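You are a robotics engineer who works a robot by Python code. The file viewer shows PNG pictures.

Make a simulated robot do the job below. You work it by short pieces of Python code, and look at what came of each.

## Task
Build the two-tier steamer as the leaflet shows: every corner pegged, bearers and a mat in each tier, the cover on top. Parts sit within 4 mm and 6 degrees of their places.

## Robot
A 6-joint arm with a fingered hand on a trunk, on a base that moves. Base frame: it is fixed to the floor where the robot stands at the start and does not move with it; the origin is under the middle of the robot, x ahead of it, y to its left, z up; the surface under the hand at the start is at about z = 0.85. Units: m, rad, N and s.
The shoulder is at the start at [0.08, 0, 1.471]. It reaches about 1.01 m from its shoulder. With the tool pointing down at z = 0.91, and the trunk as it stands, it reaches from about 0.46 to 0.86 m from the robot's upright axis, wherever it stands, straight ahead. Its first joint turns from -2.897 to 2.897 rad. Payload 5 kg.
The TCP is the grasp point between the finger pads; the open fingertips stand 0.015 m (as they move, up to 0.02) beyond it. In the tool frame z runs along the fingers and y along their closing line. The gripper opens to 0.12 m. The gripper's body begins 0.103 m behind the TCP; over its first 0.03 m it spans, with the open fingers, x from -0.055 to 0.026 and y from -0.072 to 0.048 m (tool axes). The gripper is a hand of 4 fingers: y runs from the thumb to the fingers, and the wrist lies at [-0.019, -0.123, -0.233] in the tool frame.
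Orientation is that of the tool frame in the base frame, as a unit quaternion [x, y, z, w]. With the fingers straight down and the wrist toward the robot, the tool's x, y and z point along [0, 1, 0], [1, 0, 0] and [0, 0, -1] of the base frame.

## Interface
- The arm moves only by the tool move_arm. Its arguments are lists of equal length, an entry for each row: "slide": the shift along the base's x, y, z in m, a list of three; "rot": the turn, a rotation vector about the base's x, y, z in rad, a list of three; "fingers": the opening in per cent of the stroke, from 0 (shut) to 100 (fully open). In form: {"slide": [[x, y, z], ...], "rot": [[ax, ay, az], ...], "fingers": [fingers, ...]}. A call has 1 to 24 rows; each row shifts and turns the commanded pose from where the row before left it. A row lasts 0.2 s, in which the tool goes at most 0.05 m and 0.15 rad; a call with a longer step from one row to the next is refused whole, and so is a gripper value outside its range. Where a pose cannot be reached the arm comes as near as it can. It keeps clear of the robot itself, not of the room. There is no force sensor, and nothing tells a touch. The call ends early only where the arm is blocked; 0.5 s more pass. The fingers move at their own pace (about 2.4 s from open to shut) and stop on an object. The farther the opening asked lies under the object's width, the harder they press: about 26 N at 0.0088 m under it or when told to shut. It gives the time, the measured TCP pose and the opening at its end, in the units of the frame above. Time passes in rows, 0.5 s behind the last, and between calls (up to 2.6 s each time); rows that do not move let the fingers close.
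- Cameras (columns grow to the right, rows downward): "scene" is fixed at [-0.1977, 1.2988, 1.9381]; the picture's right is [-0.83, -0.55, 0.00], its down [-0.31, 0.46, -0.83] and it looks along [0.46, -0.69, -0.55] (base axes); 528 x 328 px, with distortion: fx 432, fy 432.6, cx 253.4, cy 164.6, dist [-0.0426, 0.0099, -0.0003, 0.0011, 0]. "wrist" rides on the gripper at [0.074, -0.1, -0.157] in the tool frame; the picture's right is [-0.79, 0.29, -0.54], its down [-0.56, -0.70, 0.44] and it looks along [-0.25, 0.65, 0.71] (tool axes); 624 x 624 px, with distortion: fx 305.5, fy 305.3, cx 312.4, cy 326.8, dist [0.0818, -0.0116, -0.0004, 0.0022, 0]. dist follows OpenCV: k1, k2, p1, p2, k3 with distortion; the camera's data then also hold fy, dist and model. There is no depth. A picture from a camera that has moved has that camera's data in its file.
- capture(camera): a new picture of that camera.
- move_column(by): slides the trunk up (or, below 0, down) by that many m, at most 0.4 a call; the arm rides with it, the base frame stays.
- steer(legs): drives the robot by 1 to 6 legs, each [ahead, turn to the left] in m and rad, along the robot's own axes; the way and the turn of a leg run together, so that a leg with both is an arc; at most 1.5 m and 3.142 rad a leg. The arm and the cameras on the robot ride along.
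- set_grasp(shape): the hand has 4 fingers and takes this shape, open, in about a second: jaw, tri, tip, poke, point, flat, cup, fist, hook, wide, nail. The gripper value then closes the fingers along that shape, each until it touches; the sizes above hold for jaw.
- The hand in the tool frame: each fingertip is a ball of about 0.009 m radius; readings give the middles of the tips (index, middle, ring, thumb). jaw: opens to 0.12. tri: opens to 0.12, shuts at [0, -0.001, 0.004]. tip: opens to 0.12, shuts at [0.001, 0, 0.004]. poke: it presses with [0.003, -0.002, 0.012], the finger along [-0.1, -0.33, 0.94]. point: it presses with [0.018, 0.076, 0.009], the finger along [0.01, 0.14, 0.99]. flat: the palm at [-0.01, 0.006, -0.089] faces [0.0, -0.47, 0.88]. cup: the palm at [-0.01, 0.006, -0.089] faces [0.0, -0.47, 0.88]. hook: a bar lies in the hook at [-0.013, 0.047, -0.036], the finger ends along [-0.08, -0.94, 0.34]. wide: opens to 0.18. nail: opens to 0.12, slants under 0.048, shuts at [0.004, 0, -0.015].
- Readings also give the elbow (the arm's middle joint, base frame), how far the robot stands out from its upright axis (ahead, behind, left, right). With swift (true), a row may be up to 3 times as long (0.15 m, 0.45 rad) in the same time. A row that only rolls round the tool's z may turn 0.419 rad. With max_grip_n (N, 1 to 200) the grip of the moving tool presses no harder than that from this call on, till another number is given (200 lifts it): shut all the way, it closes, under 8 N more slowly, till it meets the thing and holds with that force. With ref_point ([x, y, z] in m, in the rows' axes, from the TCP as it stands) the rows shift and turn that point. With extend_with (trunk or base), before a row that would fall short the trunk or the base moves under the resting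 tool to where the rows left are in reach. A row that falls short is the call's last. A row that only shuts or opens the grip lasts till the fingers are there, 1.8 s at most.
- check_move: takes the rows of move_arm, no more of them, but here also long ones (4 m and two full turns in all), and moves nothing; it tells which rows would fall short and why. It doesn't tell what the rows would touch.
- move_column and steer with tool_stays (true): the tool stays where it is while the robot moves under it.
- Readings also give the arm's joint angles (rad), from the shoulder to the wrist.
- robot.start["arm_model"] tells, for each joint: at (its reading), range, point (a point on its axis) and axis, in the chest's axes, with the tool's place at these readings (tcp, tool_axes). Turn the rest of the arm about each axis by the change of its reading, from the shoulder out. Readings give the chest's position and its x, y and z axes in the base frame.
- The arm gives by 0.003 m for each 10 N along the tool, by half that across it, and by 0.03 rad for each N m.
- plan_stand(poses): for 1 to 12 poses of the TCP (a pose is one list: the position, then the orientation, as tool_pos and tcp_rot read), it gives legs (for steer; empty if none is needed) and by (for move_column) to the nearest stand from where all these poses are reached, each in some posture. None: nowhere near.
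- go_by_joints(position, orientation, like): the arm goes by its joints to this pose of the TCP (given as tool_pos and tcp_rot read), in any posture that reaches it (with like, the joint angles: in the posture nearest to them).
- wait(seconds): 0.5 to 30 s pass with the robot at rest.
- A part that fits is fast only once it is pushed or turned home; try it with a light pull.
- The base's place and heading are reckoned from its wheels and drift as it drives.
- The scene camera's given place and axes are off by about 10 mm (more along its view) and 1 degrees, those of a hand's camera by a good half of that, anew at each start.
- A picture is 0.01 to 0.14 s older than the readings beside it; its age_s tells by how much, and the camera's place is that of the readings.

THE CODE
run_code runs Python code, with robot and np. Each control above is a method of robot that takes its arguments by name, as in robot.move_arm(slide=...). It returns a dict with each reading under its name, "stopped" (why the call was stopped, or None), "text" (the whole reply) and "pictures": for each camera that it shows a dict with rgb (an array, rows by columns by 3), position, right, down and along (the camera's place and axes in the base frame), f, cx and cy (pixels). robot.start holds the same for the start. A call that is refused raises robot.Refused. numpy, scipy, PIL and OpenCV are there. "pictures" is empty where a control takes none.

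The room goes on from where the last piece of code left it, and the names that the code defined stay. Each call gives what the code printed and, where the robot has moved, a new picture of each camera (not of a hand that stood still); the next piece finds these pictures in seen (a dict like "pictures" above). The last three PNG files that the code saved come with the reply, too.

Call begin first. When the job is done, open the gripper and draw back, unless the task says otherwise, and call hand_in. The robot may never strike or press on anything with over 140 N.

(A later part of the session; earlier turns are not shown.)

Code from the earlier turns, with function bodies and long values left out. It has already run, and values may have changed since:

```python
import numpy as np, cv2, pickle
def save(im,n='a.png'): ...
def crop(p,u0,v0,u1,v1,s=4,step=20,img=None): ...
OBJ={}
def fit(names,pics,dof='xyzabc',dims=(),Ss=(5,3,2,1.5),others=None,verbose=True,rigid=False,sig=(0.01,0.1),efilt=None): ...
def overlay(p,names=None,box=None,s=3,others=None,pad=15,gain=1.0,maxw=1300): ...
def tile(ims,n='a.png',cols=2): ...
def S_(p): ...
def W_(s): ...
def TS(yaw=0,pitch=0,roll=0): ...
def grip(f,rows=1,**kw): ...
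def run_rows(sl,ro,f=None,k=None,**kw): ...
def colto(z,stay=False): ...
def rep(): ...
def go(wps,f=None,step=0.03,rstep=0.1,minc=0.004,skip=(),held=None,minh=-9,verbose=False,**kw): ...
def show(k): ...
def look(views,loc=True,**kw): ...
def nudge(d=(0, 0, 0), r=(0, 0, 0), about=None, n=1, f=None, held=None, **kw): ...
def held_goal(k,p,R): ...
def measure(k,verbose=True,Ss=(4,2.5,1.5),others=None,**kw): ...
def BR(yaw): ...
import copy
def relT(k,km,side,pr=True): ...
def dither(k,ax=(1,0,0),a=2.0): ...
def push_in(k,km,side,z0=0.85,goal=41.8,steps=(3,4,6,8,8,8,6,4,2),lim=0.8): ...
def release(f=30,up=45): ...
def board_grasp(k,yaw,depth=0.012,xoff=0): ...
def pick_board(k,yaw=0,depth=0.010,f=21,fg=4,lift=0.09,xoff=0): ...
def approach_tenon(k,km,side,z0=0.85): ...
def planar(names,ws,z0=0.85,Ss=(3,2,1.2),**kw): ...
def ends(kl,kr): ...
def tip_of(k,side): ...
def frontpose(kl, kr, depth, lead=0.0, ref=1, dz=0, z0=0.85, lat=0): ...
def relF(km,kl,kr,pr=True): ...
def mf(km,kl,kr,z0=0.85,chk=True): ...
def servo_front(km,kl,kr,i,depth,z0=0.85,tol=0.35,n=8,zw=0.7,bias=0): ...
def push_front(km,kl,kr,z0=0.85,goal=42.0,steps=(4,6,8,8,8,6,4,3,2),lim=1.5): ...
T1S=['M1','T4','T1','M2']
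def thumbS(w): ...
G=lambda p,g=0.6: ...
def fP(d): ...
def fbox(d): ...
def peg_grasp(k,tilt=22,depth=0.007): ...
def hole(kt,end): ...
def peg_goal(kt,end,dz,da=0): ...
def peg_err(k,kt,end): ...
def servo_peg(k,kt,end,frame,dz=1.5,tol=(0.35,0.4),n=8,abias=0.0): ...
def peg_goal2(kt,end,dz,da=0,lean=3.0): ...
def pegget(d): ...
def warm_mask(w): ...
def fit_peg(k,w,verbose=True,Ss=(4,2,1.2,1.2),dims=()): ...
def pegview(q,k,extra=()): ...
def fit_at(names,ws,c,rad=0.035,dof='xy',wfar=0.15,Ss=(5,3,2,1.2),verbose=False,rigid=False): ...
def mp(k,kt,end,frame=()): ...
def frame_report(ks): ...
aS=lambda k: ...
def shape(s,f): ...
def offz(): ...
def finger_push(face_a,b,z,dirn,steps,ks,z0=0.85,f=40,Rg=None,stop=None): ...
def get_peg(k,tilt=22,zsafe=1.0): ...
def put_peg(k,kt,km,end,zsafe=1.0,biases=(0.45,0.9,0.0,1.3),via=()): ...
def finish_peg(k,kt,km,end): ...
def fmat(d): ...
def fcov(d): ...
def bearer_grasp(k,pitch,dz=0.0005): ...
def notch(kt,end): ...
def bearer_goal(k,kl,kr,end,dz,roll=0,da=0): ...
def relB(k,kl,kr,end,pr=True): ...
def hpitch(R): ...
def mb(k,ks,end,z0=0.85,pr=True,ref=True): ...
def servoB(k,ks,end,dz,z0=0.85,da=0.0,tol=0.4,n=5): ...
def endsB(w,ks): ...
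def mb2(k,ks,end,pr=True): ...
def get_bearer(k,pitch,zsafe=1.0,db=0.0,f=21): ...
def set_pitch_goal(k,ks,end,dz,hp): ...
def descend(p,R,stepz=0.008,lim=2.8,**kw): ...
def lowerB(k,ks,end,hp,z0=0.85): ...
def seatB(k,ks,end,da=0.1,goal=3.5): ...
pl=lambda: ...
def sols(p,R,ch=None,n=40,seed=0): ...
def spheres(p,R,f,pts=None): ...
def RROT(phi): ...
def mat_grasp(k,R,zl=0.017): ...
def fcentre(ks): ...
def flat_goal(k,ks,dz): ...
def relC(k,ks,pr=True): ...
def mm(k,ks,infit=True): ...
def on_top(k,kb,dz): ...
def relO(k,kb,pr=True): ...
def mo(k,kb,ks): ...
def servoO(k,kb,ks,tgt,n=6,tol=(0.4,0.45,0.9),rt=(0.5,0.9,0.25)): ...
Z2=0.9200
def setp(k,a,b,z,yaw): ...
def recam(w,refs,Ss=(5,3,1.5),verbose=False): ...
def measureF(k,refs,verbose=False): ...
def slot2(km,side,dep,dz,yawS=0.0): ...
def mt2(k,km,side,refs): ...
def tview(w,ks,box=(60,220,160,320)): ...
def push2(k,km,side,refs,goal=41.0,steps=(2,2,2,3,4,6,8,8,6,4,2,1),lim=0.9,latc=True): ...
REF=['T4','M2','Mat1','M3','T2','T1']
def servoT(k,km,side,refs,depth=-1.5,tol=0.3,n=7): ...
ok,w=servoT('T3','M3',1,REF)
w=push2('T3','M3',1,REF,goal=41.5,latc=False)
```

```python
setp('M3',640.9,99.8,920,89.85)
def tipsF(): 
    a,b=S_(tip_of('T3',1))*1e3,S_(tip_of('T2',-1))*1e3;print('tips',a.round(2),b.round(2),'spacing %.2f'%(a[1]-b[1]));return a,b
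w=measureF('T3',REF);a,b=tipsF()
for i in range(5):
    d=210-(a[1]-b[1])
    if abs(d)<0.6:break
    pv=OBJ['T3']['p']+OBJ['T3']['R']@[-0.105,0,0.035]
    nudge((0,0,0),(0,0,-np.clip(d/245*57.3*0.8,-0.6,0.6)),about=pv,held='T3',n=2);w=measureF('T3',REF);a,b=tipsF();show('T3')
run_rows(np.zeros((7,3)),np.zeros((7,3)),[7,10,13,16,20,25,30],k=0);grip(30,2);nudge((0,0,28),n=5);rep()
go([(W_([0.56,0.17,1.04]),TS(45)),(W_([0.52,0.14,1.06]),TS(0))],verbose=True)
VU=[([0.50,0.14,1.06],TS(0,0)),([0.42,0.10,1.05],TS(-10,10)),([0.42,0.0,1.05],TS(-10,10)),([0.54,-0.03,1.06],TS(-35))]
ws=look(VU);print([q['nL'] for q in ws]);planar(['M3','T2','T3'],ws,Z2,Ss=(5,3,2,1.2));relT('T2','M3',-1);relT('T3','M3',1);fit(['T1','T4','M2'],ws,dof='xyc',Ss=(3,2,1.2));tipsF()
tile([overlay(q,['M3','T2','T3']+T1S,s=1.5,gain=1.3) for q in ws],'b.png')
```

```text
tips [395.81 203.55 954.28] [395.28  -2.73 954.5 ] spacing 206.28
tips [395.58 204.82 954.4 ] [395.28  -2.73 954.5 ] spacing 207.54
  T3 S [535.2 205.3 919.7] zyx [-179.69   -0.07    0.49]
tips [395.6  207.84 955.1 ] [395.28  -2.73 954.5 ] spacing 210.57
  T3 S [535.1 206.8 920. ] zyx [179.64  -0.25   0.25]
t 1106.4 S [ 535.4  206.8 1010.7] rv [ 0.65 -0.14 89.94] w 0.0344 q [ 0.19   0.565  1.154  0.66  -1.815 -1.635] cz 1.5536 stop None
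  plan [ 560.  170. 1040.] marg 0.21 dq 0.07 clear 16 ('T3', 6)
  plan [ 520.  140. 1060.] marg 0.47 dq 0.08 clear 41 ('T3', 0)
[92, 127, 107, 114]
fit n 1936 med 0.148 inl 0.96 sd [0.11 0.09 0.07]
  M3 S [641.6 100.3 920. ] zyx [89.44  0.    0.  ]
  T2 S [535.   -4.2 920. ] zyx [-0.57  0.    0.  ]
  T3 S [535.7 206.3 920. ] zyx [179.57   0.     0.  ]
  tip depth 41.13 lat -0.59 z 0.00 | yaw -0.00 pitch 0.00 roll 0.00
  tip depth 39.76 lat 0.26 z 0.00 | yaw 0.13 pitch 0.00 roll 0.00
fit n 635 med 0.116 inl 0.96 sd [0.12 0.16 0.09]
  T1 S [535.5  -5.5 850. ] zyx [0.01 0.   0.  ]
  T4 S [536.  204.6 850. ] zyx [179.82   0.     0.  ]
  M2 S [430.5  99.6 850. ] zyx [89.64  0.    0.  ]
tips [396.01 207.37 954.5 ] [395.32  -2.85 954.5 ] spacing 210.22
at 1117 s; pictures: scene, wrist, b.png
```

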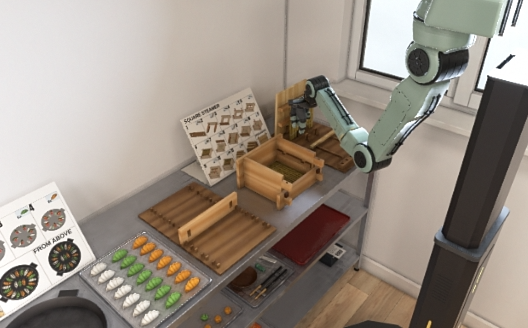

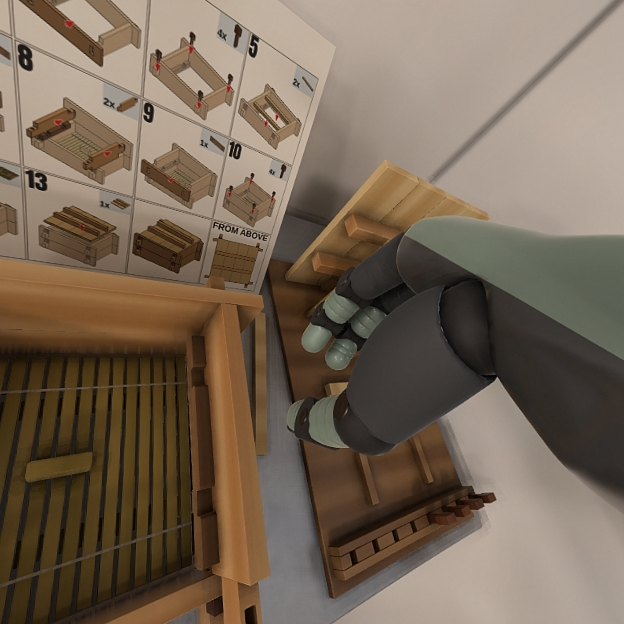

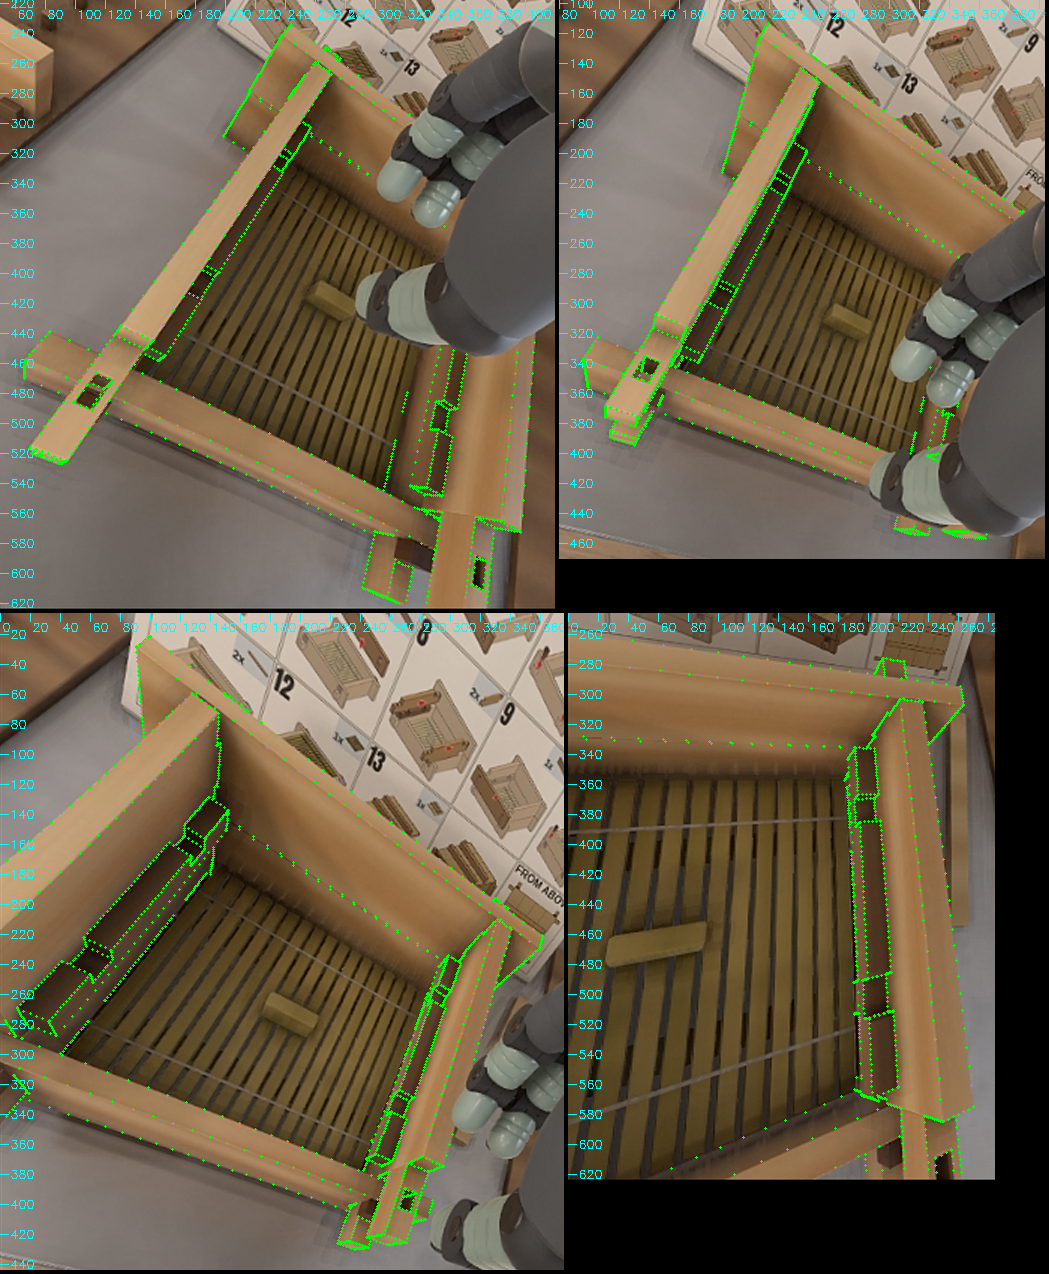

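```python
go([(W_([0.50,0.10,1.07]),TS(0)),(W_([0.52,0.42,1.06]),TS(0))]);colto(1.52,stay=True)
w=pick_board('M4',lift=0.08)
p,R=frontpose('T3','T2',-0.022,lead=0.0,dz=0.02,z0=Z2);pg,Rg=held_goal('M4',p,R);print(S_(pg))
go([(W_([0.37,0.46,1.005]),None),(pg,Rg)],held='M4',verbose=True,minh=0.008);colto(1.555,stay=True)
go([held_goal('M4',*frontpose('T3','T2',-0.012,lead=0.005,dz=0.0005,z0=Z2))],held='M4',step=0.006,verbose=True)
def mf2(km,kl,kr,fitT=True):
    w=measure(km,verbose=False);b=[tip_of(kl,1),tip_of(kr,-1)]
    if fitT:fit([kl,kr],[w],dof='xyc',Ss=(3,1.5),verbose=False,sig=(0.001,0.003))
    print('nL',w['nL'],'Ltip',(S_(tip_of(kl,1))*1e3)[:2].round(2),'Rtip',(S_(tip_of(kr,-1))*1e3)[:2].round(2),end='')
    e,an=relF(km,kl,kr);return w,e,an
w,e,an=mf2('M4','T3','T2');save(overlay(w,['M4','T3','T2','M2'],s=2.5,gain=1.3))
```

```text
fit n 196 med 0.164 inl 0.97 sd [0.08 0.1  0.05]
  M4 S [560.4 478.  860.5] zyx [90.13  0.    0.  ]
fit n 193 med 0.141 inl 0.8 sd [0.08 0.1  0.05]
  M4 S [560.1 478.4 860.5] zyx [89.99  0.    0.  ]
tips in M4 [array([ 10.1, -13.5,  59.6]), array([-11.2, -13.6,  59.2]), array([-34.1,   3.8, 142. ]), array([-0.4, 13.5, 60.2])]
fit n 199 med 0.083 inl 0.97 sd [0.13 0.09 0.22 0.13 0.15 0.08]
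  M4 S [559.6 478.8 886.3] zyx [90.09 -0.48  1.09]
  nL 0 in-hand change [ 0.6 -0.7  0.5] [ 1.11  0.56 -0.09]
fit n 202 med 0.073 inl 0.98 sd [0.13 0.09 0.22 0.13 0.15 0.07]
  M4 S [559.4 478.3 941.7] zyx [90.11 -0.55  1.16]
  nL 6 in-hand change [-0. -0.  0.] [ 0.05  0.01 -0.  ]
[0.3666 0.1019 1.004 ]
  plan [ 370.  460. 1005.] marg 0.47 dq 0.07 clear 131 ('lrack', 9) held 80 lrack
  plan [ 367.  102. 1004.] marg 0.30 dq 0.07 clear 27 ('T3', 0) held 21 T3
  plan [374. 102. 985.] marg 0.48 dq 0.06 clear 56 ('T2', 6) held 12 T3
nL 109 Ltip [395.97 207.56] Rtip [395.04  -3.05]  L depth -10.91 lat -2.60 z -2.10 | R depth -17.35 lat -2.13 z 2.41 | yaw -2.00 pitch 0.07 roll -1.23
at 1140 s; pictures: scene, wrist, a.png
```

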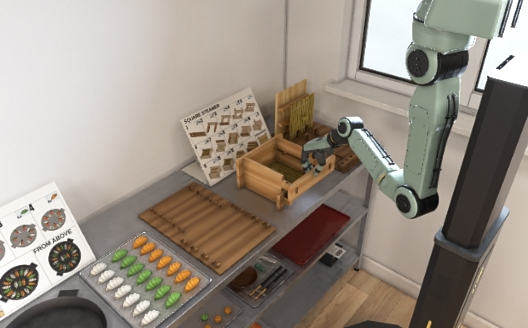

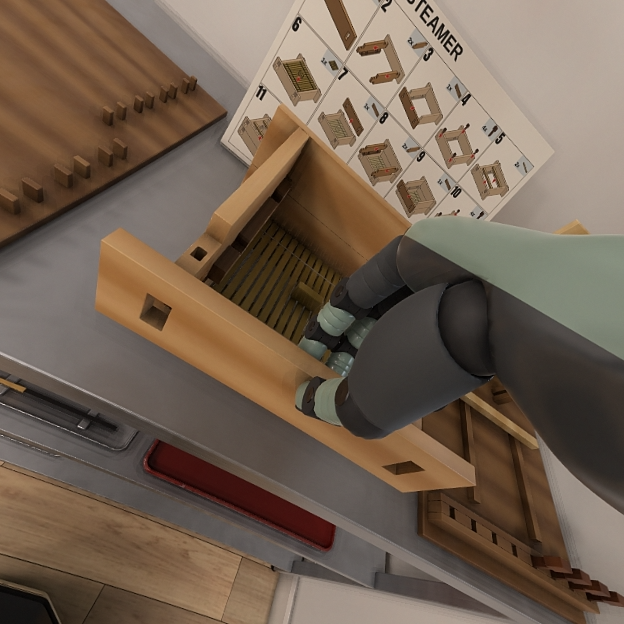

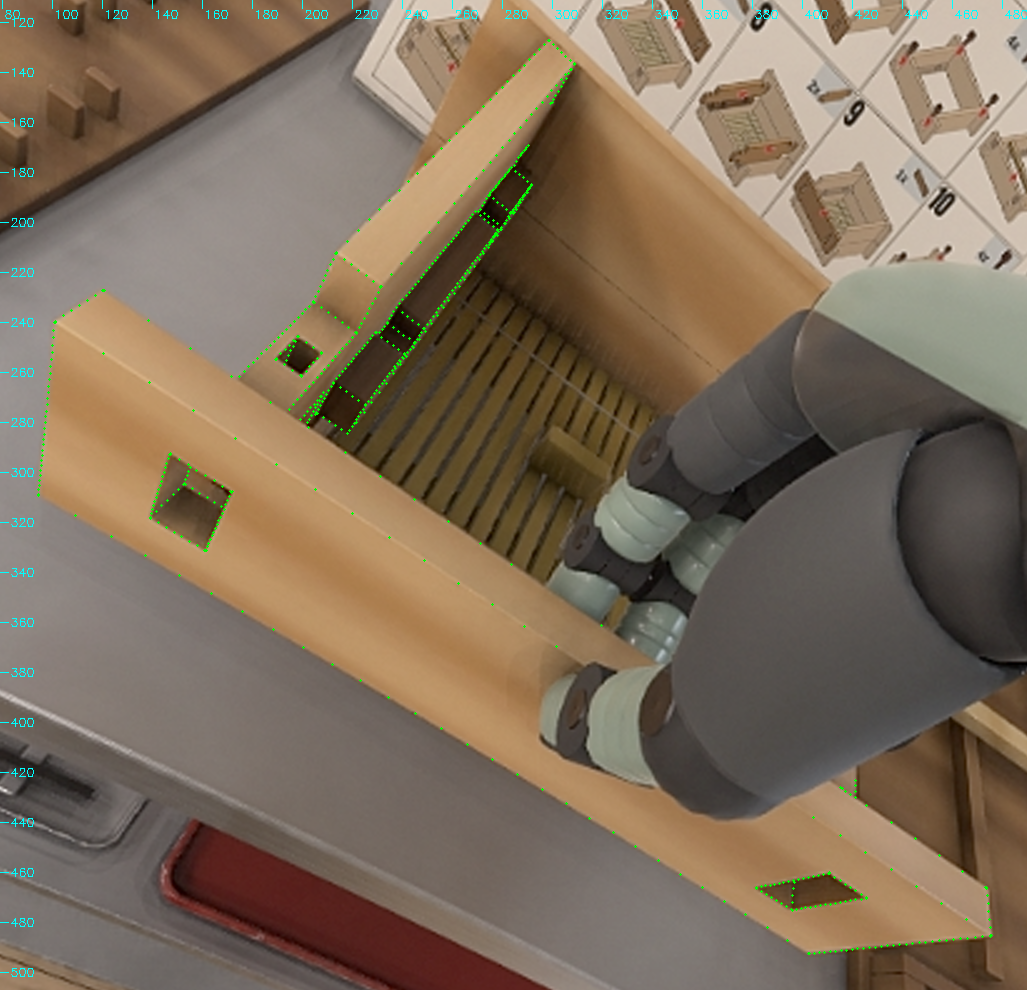

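```python
setp('T2',535.0,-4.2,920,-0.57);setp('T3',535.7,206.3,920,179.57)
def mf2(km,kl,kr,fitT=True):
    w=measure(km,verbose=False);s=''
    if fitT:
        sv=copy.deepcopy(OBJ[kl]);fit([kl],[w],dof='xyc',Ss=(3,1.5),verbose=False,sig=(0.002,0.005));s=str((S_(tip_of(kl,1)-sv['p']-sv['R']@[0.1397,0,0.0345])*1e3)[:2].round(2))
        if fitT==1:OBJ[kl].update(sv)
    print('Ltip d',s,end='');e,an=relF(km,kl,kr);return w,e,an
def corrF(km,e,an,dL,dR,zt=0.2,lt=0.0,g=0.8,dead=(0.6,0.25,0.25),rdead=(0.2,0.6,0.3)):
    # per-mortise errors -> centre shift and turn about the mortise line's middle
    eL=e[0]-[dL,lt,zt];eR=e[1]-[dR,lt,zt];c=(eL+eR)/2;c[1]=eL[1]*0.7+eR[1]*0.3
    roll=np.degrees((eL[2]-eR[2])/210);yaw=-np.degrees((eL[0]-eR[0])/210)
    d=np.where(np.abs(c)>dead,-g*c,0);r=np.array([roll,an[1],yaw]);r=np.where(np.abs(r)>rdead,-g*r,0)
    nudge(d,r,about=OBJ[km]['p']+OBJ[km]['R']@[0,0,0.035],held=km,n=3)
w,e,an=mf2('M4','T3','T2')
for i in range(6):
    corrF('M4',e,an,-6,-11);w,e,an=mf2('M4','T3','T2')
    if abs(e[0,1])<0.3 and np.abs(e[:,2]-0.2).max()<0.4 and abs(e[0,0]+6)<1.5:break
```

```text
Ltip d [-0.05  0.2 ]  L depth -11.03 lat -2.36 z -2.10 | R depth -17.68 lat -2.36 z 2.40 | yaw -2.00 pitch 0.07 roll -1.23
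Ltip d [-0.16  0.03]  L depth -7.35 lat -0.10 z -0.95 | R depth -12.16 lat -0.00 z 0.14 | yaw -1.50 pitch 0.29 roll -0.30
Ltip d [-0.12 -0.01]  L depth -7.56 lat 0.13 z -1.32 | R depth -10.49 lat 0.24 z 2.14 | yaw -0.99 pitch 0.62 roll -0.95
Ltip d [-0.22  0.02]  L depth -7.18 lat 1.64 z 5.44 | R depth -11.10 lat 1.57 z -3.47 | yaw -1.26 pitch 0.24 roll 2.42
Ltip d [-0.    0.12]  L depth -3.21 lat -0.75 z 1.03 | R depth -13.68 lat -0.86 z -0.70 | yaw -3.04 pitch 0.44 roll 0.45
Ltip d [-0.16 -0.13]  L depth -5.28 lat -0.32 z -0.01 | R depth -11.97 lat -0.27 z -0.43 | yaw -2.01 pitch 0.10 roll 0.11
Ltip d [-0.09 -0.02]  L depth -6.08 lat -0.15 z 0.49 | R depth -11.05 lat -0.05 z 0.11 | yaw -1.54 pitch 0.13 roll 0.10
at 1148 s; pictures: scene, wrist
```

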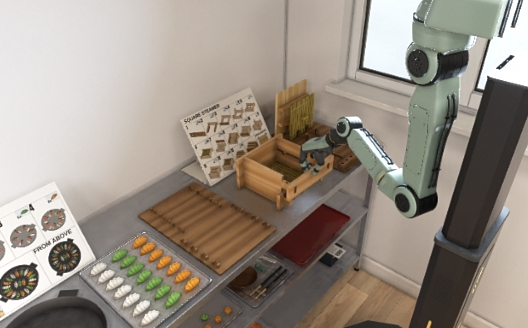

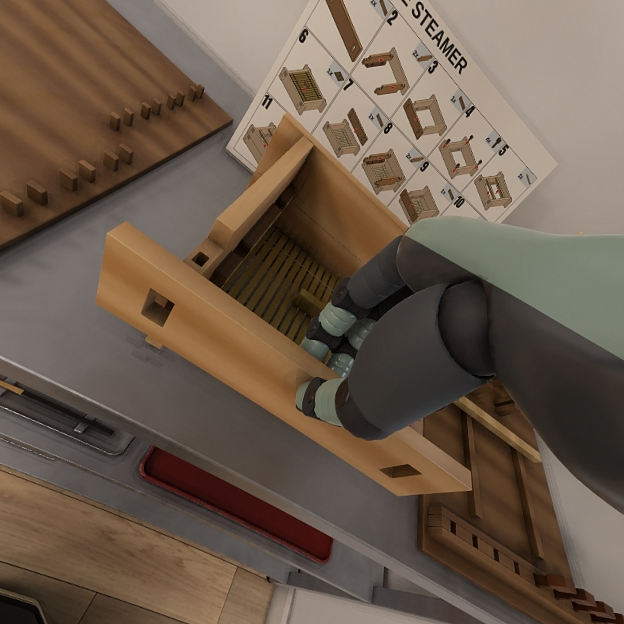

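```python
def creepF(km,kl,kr,i,until=3.0,n=14,lead=5,tolb=0.4,tolz=0.4,fitT=True):
    w,e,an=mf2(km,kl,kr,fitT)
    for it in range(n):
        if e[i,0]>until:return True,w,e,an
        good=abs(e[i,1])<tolb and abs(e[i,2]-0.2)<tolz
        if good or e[i,0]<-3.5 and abs(e[i,1])<1 and abs(e[i,2]-0.2)<1:
            nudge((2.5 if e[i,0]<-3.5 else 2.0,0,0),held=km,n=3)
        elif e[i,0]>-0.3:
            print('at the face but not aligned');return False,w,e,an
        else:
            c=e[i]-[0,0,0.2];nudge((0,-0.8*c[1] if abs(c[1])>tolb*0.7 else 0,-0.8*c[2] if abs(c[2])>tolz*0.7 else 0),held=km,n=3)
        w,e,an=mf2(km,kl,kr,fitT)
    return False,w,e,an
ok,w,e,an=creepF('M4','T3','T2',0,until=2.5);print(ok)
def fview(w): tile([overlay(w,['M4','T3'],s=6,gain=1.6,box=(120,240,220,340)),crop(w,120,240,220,340,s=6,img=G(w)),overlay(w,['M4','T2'],s=6,gain=1.6,box=(360,410,460,500)),crop(w,360,410,460,500,s=6,img=G(w))])
fview(w)
```

```text
Ltip d [-0.25 -0.02]  L depth -8.15 lat -0.02 z -1.11 | R depth -9.38 lat 0.12 z 1.33 | yaw -0.52 pitch 0.34 roll -0.67
Ltip d [-0.16  0.14]  L depth -8.03 lat -0.44 z -0.89 | R depth -9.35 lat -0.30 z 2.23 | yaw -0.55 pitch 0.30 roll -0.85
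Ltip d [-0.26  0.12]  L depth -8.78 lat 0.46 z 1.03 | R depth -9.78 lat 0.60 z 3.26 | yaw -0.46 pitch 0.18 roll -0.61
Ltip d [-0.01  0.13]  L depth -5.85 lat 0.34 z 0.72 | R depth -6.87 lat 0.48 z 2.91 | yaw -0.47 pitch 0.22 roll -0.60
Ltip d [-0.13 -0.05]  L depth -3.94 lat 0.47 z 1.15 | R depth -4.84 lat 0.62 z 3.32 | yaw -0.43 pitch 0.22 roll -0.59
Ltip d [-0.16 -0.02]  L depth -1.49 lat 0.41 z 1.29 | R depth -2.42 lat 0.55 z 3.46 | yaw -0.44 pitch 0.20 roll -0.59
Ltip d [-0.27 -0.25]  L depth -1.35 lat 0.12 z -0.13 | R depth -2.16 lat 0.27 z 1.98 | yaw -0.41 pitch 0.18 roll -0.58
Ltip d [-0.02  0.07]  L depth 1.08 lat 0.84 z 0.97 | R depth -0.07 lat 0.99 z 2.29 | yaw -0.51 pitch 0.35 roll -0.36
at the face but not aligned
False
at 1159 s; pictures: scene, wrist, a.png
```

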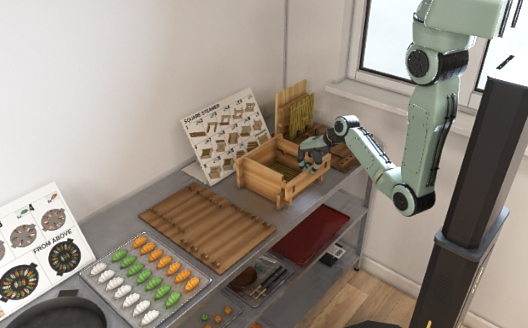

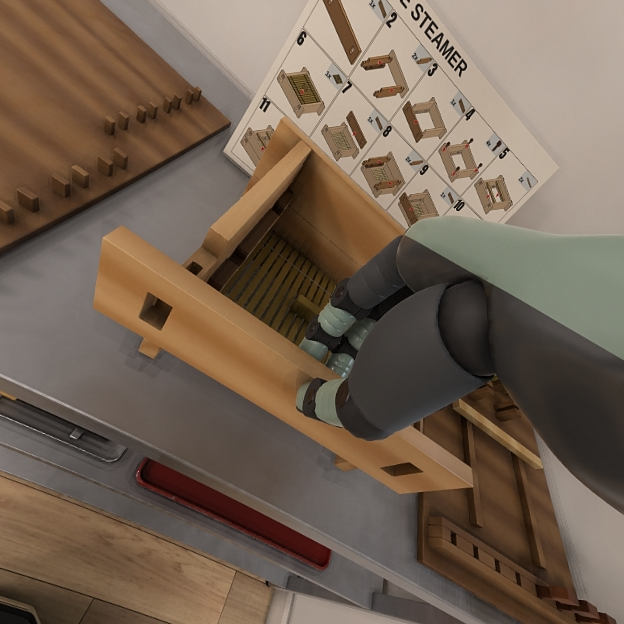

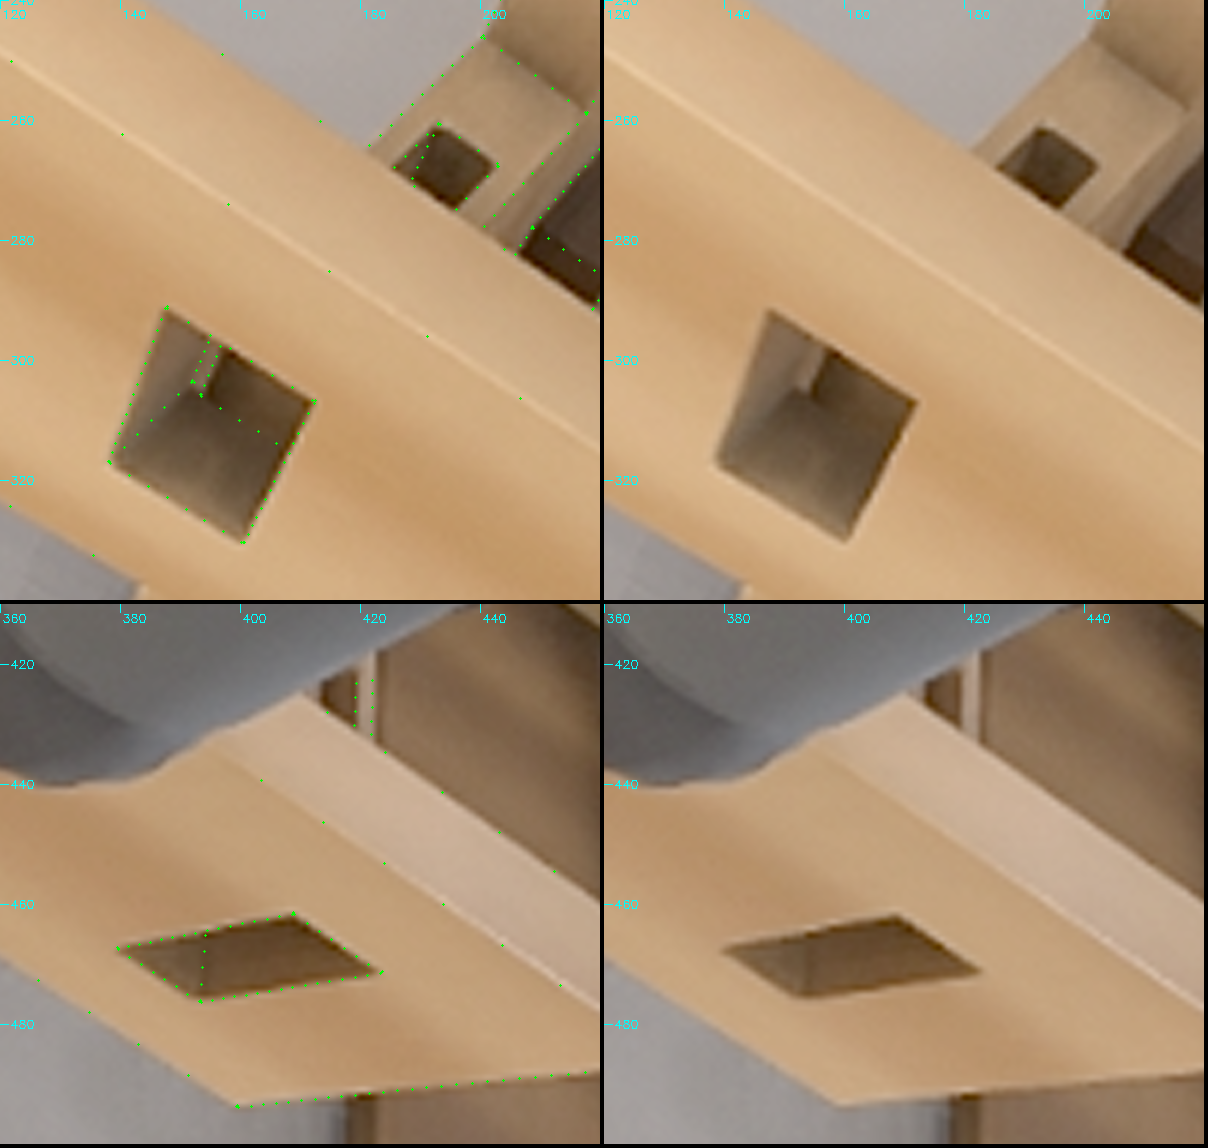

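```python
def lm(km,s=1): return OBJ[km]['p']+OBJ[km]['R']@[s*0.105,0,0.035]
w,e,an=mf2('M4','T3','T2')
for i in range(6):
    if e[1,0]>1.0:break
    roll=np.degrees((e[0,2]-e[1,2])/210);c=e[0]-[0,0,0.2]
    if abs(e[1,1])<0.5 and abs(e[1,2]-0.2)<0.5: nudge((1.5,0,0),held='M4',n=3)
    else: nudge((0,-0.7*e[1,1] if abs(e[1,1])>0.35 else 0,-0.7*c[2] if abs(c[2])>0.35 else 0),(-0.8*roll if abs(roll)>0.1 else 0,0,0),about=lm('M4'),held='M4',n=3)
    w,e,an=mf2('M4','T3','T2')
fview(w)
```

```text
Ltip d [0.01 0.05]  L depth 1.07 lat 0.84 z 0.92 | R depth -0.08 lat 0.99 z 2.27 | yaw -0.50 pitch 0.32 roll -0.37
Ltip d [ 0.05 -0.06]  L depth 1.42 lat -0.52 z -0.35 | R depth 0.02 lat -0.38 z 2.06 | yaw -0.57 pitch -0.11 roll -0.66
Ltip d [0.11 0.17]  L depth 1.49 lat -0.09 z -0.59 | R depth 0.71 lat 0.07 z 0.04 | yaw -0.40 pitch -0.18 roll -0.17
Ltip d [ 0.08 -0.19]  L depth 3.62 lat -0.50 z -0.12 | R depth 1.60 lat -0.35 z 0.82 | yaw -0.74 pitch -0.23 roll -0.25
at 1163 s; pictures: scene, wrist, a.png
```

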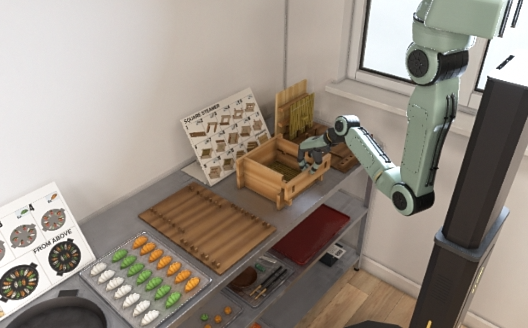

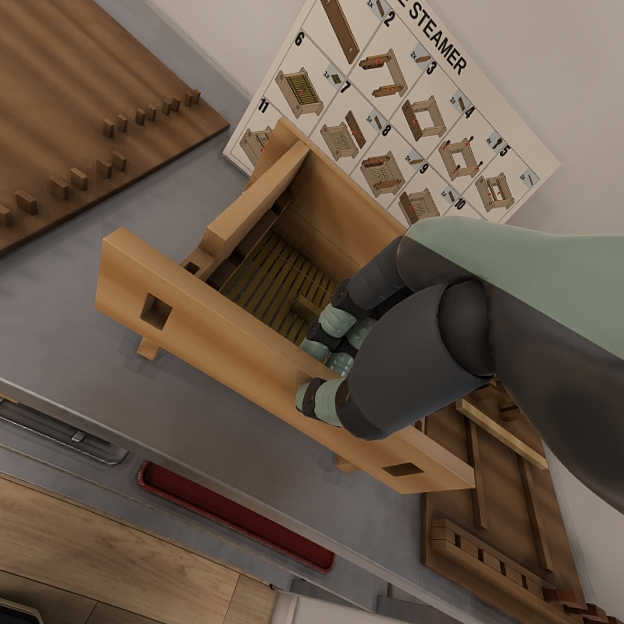

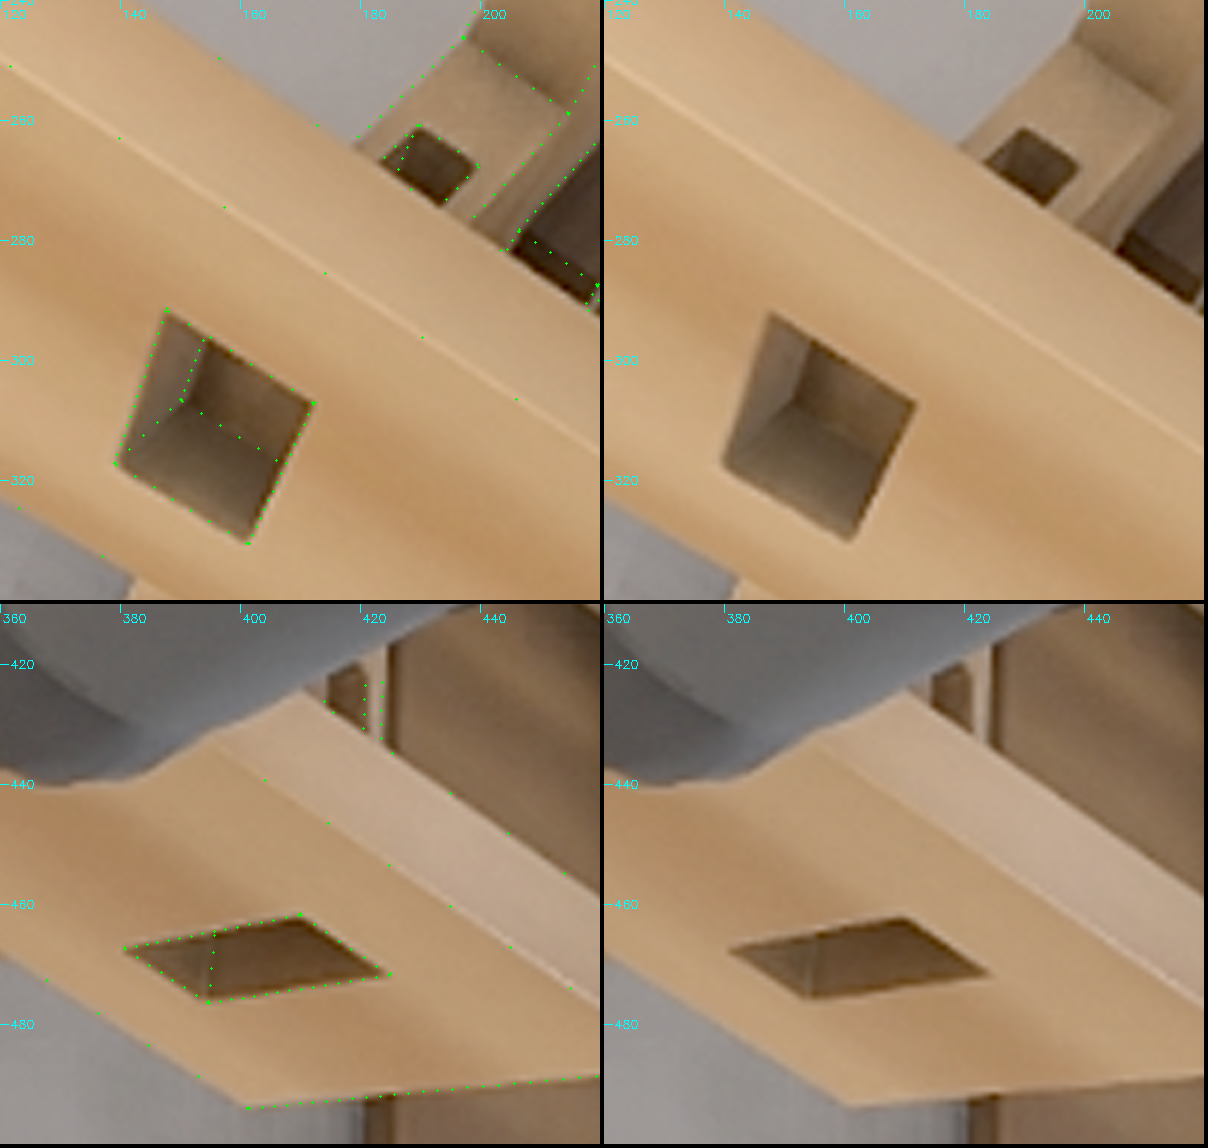

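```python
for st in (3,4):
    nudge((st,0,0),held='M4',n=3);w,e,an=mf2('M4','T3','T2')
fview(w)
```

```text
Ltip d [-0.05 -0.1 ]  L depth 6.00 lat 0.15 z -0.17 | R depth 3.73 lat 0.29 z 0.62 | yaw -0.81 pitch -0.19 roll -0.21
Ltip d [ 0.18 -0.13]  L depth 10.34 lat 0.10 z -0.23 | R depth 7.80 lat 0.25 z -0.23 | yaw -0.88 pitch -0.15 roll 0.00
at 1166 s; pictures: scene, wrist, a.png
```

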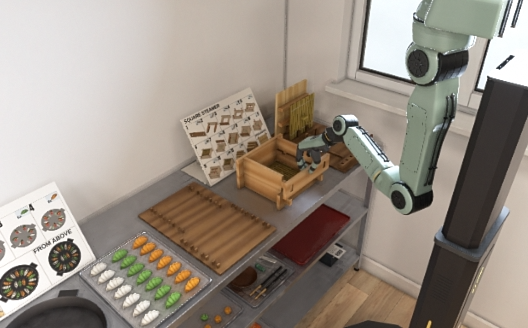

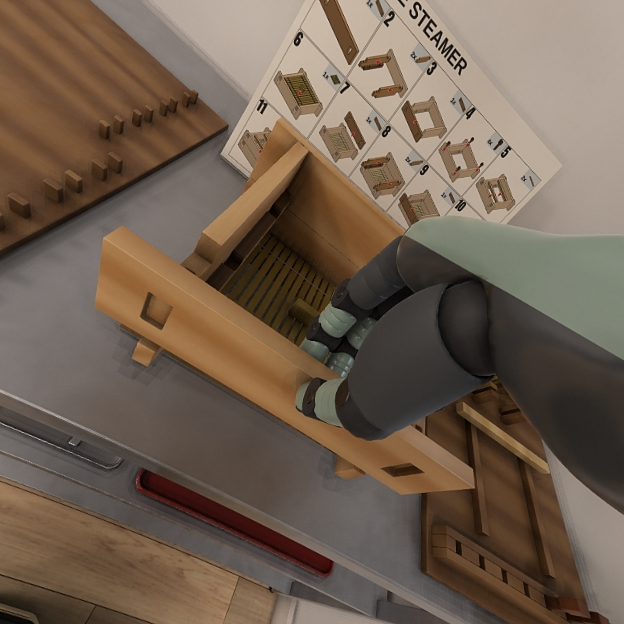

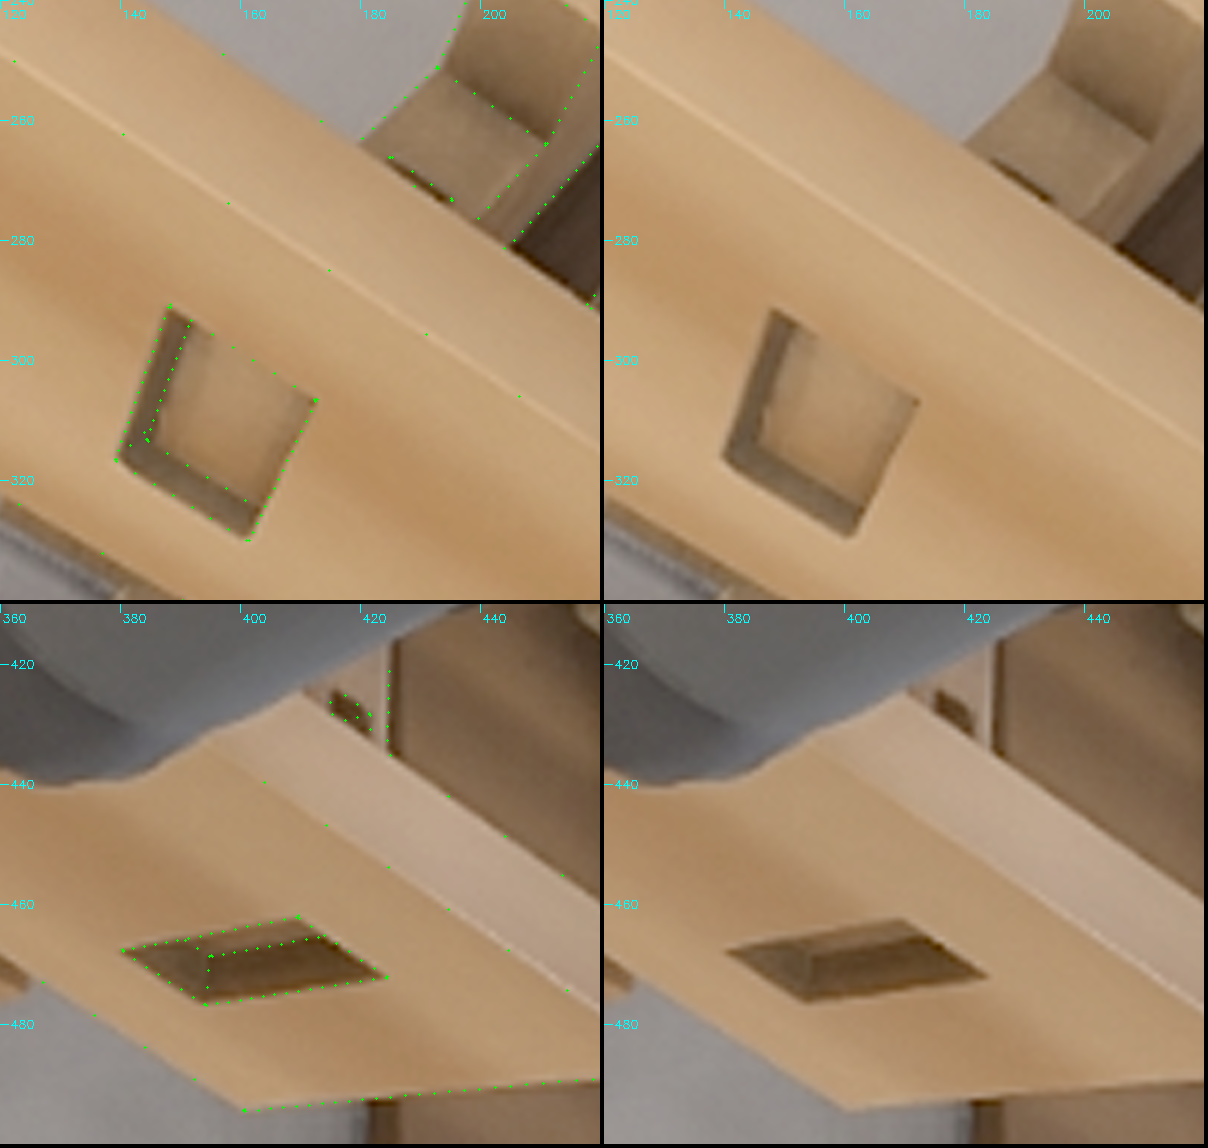

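```python
for st,db,dz in ((4,-0.9,0.3),(4,-0.9,0.3),(5,-0.9,0.3)):
    nudge((st,db,dz),(0,0,0.2),about=OBJ['M4']['p'],held='M4',n=4);w,e,an=mf2('M4','T3','T2',2);show('M4')
OBJ['T2']['R']=BR(-0.1);OBJ['T2']['p']=W_([0.535,-0.0052,0.92]);fit('T2',[w],dof='xyc',Ss=(3,1.5),sig=(0.001,0.003));relF('M4','T3','T2');show('T3');fview(w)
```

```text
Ltip d [ 0.   -0.45]  L depth 14.31 lat -0.42 z 0.32 | R depth 11.91 lat -0.72 z 0.71 | yaw -0.85 pitch -0.18 roll -0.10
  M4 S [401.9 101.3 920.3] zyx [89.15  0.1  -0.18]
Ltip d [ 0.16 -0.5 ]  L depth 17.42 lat -0.56 z 0.84 | R depth 17.12 lat -1.35 z 0.73 | yaw -0.32 pitch -0.07 roll 0.03
  M4 S [406.  100.8 920.6] zyx [89.68 -0.03 -0.07]
Ltip d [ 0.23 -1.24]  L depth 22.49 lat -0.27 z 0.74 | R depth 21.97 lat -2.30 z 0.67 | yaw -0.44 pitch -0.02 roll 0.02
  M4 S [411.1  99.8 920.5] zyx [89.56 -0.02 -0.02]
fit n 43 med 0.095 inl 0.93 sd [0.28 0.6  0.22]
  T2 S [535.7  -5.1 920. ] zyx [-0.09  0.    0.  ]
  L depth 22.49 lat -0.27 z 0.74 | R depth 21.30 lat -0.20 z 0.67 | yaw -0.44 pitch -0.02 roll 0.02
  T3 S [536.1 205.4 920. ] zyx [-179.9    0.     0. ]
at 1171 s; pictures: scene, wrist, a.png
```

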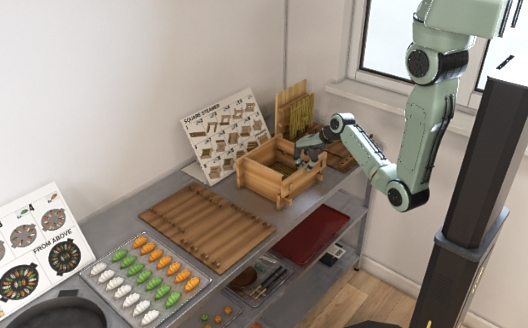

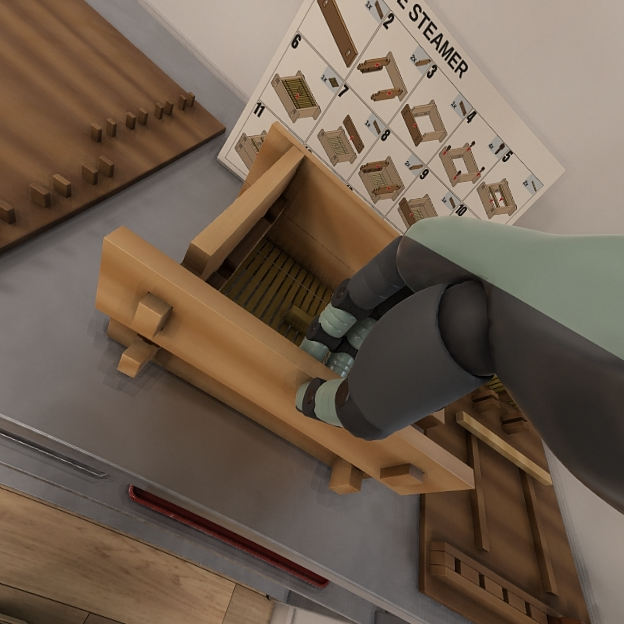

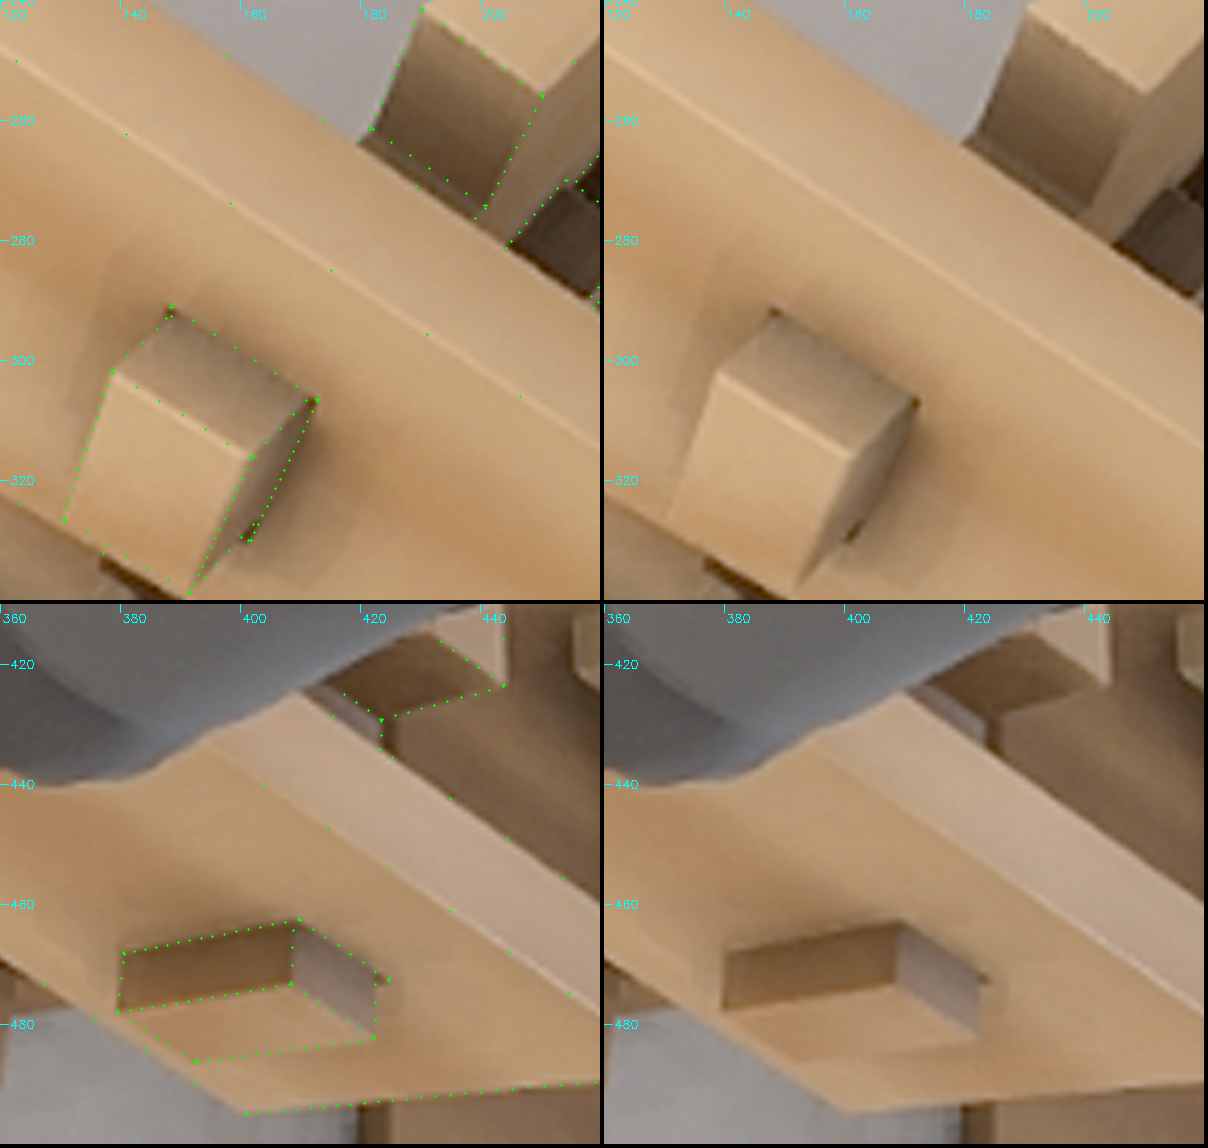

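```python
t0=S_(tip_of('T3',1))*1e3
for st in (4,3,4,4,3,2,1.5):
    d=min(st,41.8-e[:,0].mean())
    if d<0.4:break
    nudge((d,0,0),held='M4',n=4);w,e,an=mf2('M4','T3','T2',2);fit('T2',[w],dof='xyc',Ss=(3,1.5),sig=(0.001,0.003),verbose=False);e,an=relF('M4','T3','T2',pr=False);show('M4')
    if (S_(tip_of('T3',1))*1e3-t0)[0]>1.6 or abs(an[1])>1.5:print('gives');break
show('T3');show('T2');save(overlay(w,['M4','T3','T2','M2','M3'],s=2.5,gain=1.3))
```

```text
Ltip d [ 0.01 -0.22]  L depth 24.16 lat 0.08 z 0.54 | R depth 27.29 lat -0.09 z 1.02 | yaw 0.73 pitch 0.21 roll -0.13
  M4 S [414.8 100.2 920.5] zyx [90.73  0.13  0.21]
Ltip d [0.54 0.07]  L depth 26.88 lat -0.19 z 1.01 | R depth 28.97 lat 0.15 z 1.10 | yaw 0.29 pitch 0.43 roll -0.02
  M4 S [417.1  99.9 920.7] zyx [90.29  0.02  0.43]
Ltip d [ 0.3  -0.37]  L depth 31.05 lat 0.22 z 0.88 | R depth 33.32 lat -0.03 z 1.23 | yaw 0.29 pitch 0.44 roll -0.09
  M4 S [421.6  99.9 920.7] zyx [90.29  0.09  0.44]
Ltip d [ 0.   -0.38]  L depth 35.54 lat 0.52 z 0.64 | R depth 37.47 lat 0.21 z 1.17 | yaw 0.23 pitch 0.38 roll -0.14
  M4 S [426.   99.8 920.5] zyx [90.23  0.14  0.38]
Ltip d [-0.11  1.17]  L depth 41.50 lat 0.91 z 0.86 | R depth 36.94 lat 2.15 z 1.30 | yaw -1.52 pitch 1.34 roll -0.15
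  M4 S [428.1 100.4 920.1] zyx [88.48  0.15  1.34]
Ltip d [ 0.32 -0.02]  L depth 41.33 lat 0.46 z 1.44 | R depth 39.08 lat 0.21 z 1.88 | yaw -1.00 pitch 1.41 roll -0.14
  M4 S [429.1 100.2 920.7] zyx [89.    0.14  1.41]
Ltip d [-0.04 -0.44]  L depth 41.67 lat 0.08 z 1.15 | R depth 41.49 lat 0.06 z 1.27 | yaw -0.32 pitch 0.64 roll -0.03
  M4 S [431.1  99.8 920.6] zyx [89.68  0.03  0.64]
  T3 S [537.1 205.3 920. ] zyx [-179.85    0.      0.  ]
  T2 S [536.   -6.7 920. ] zyx [-0.73  0.    0.  ]
at 1181 s; pictures: scene, wrist, a.png
```

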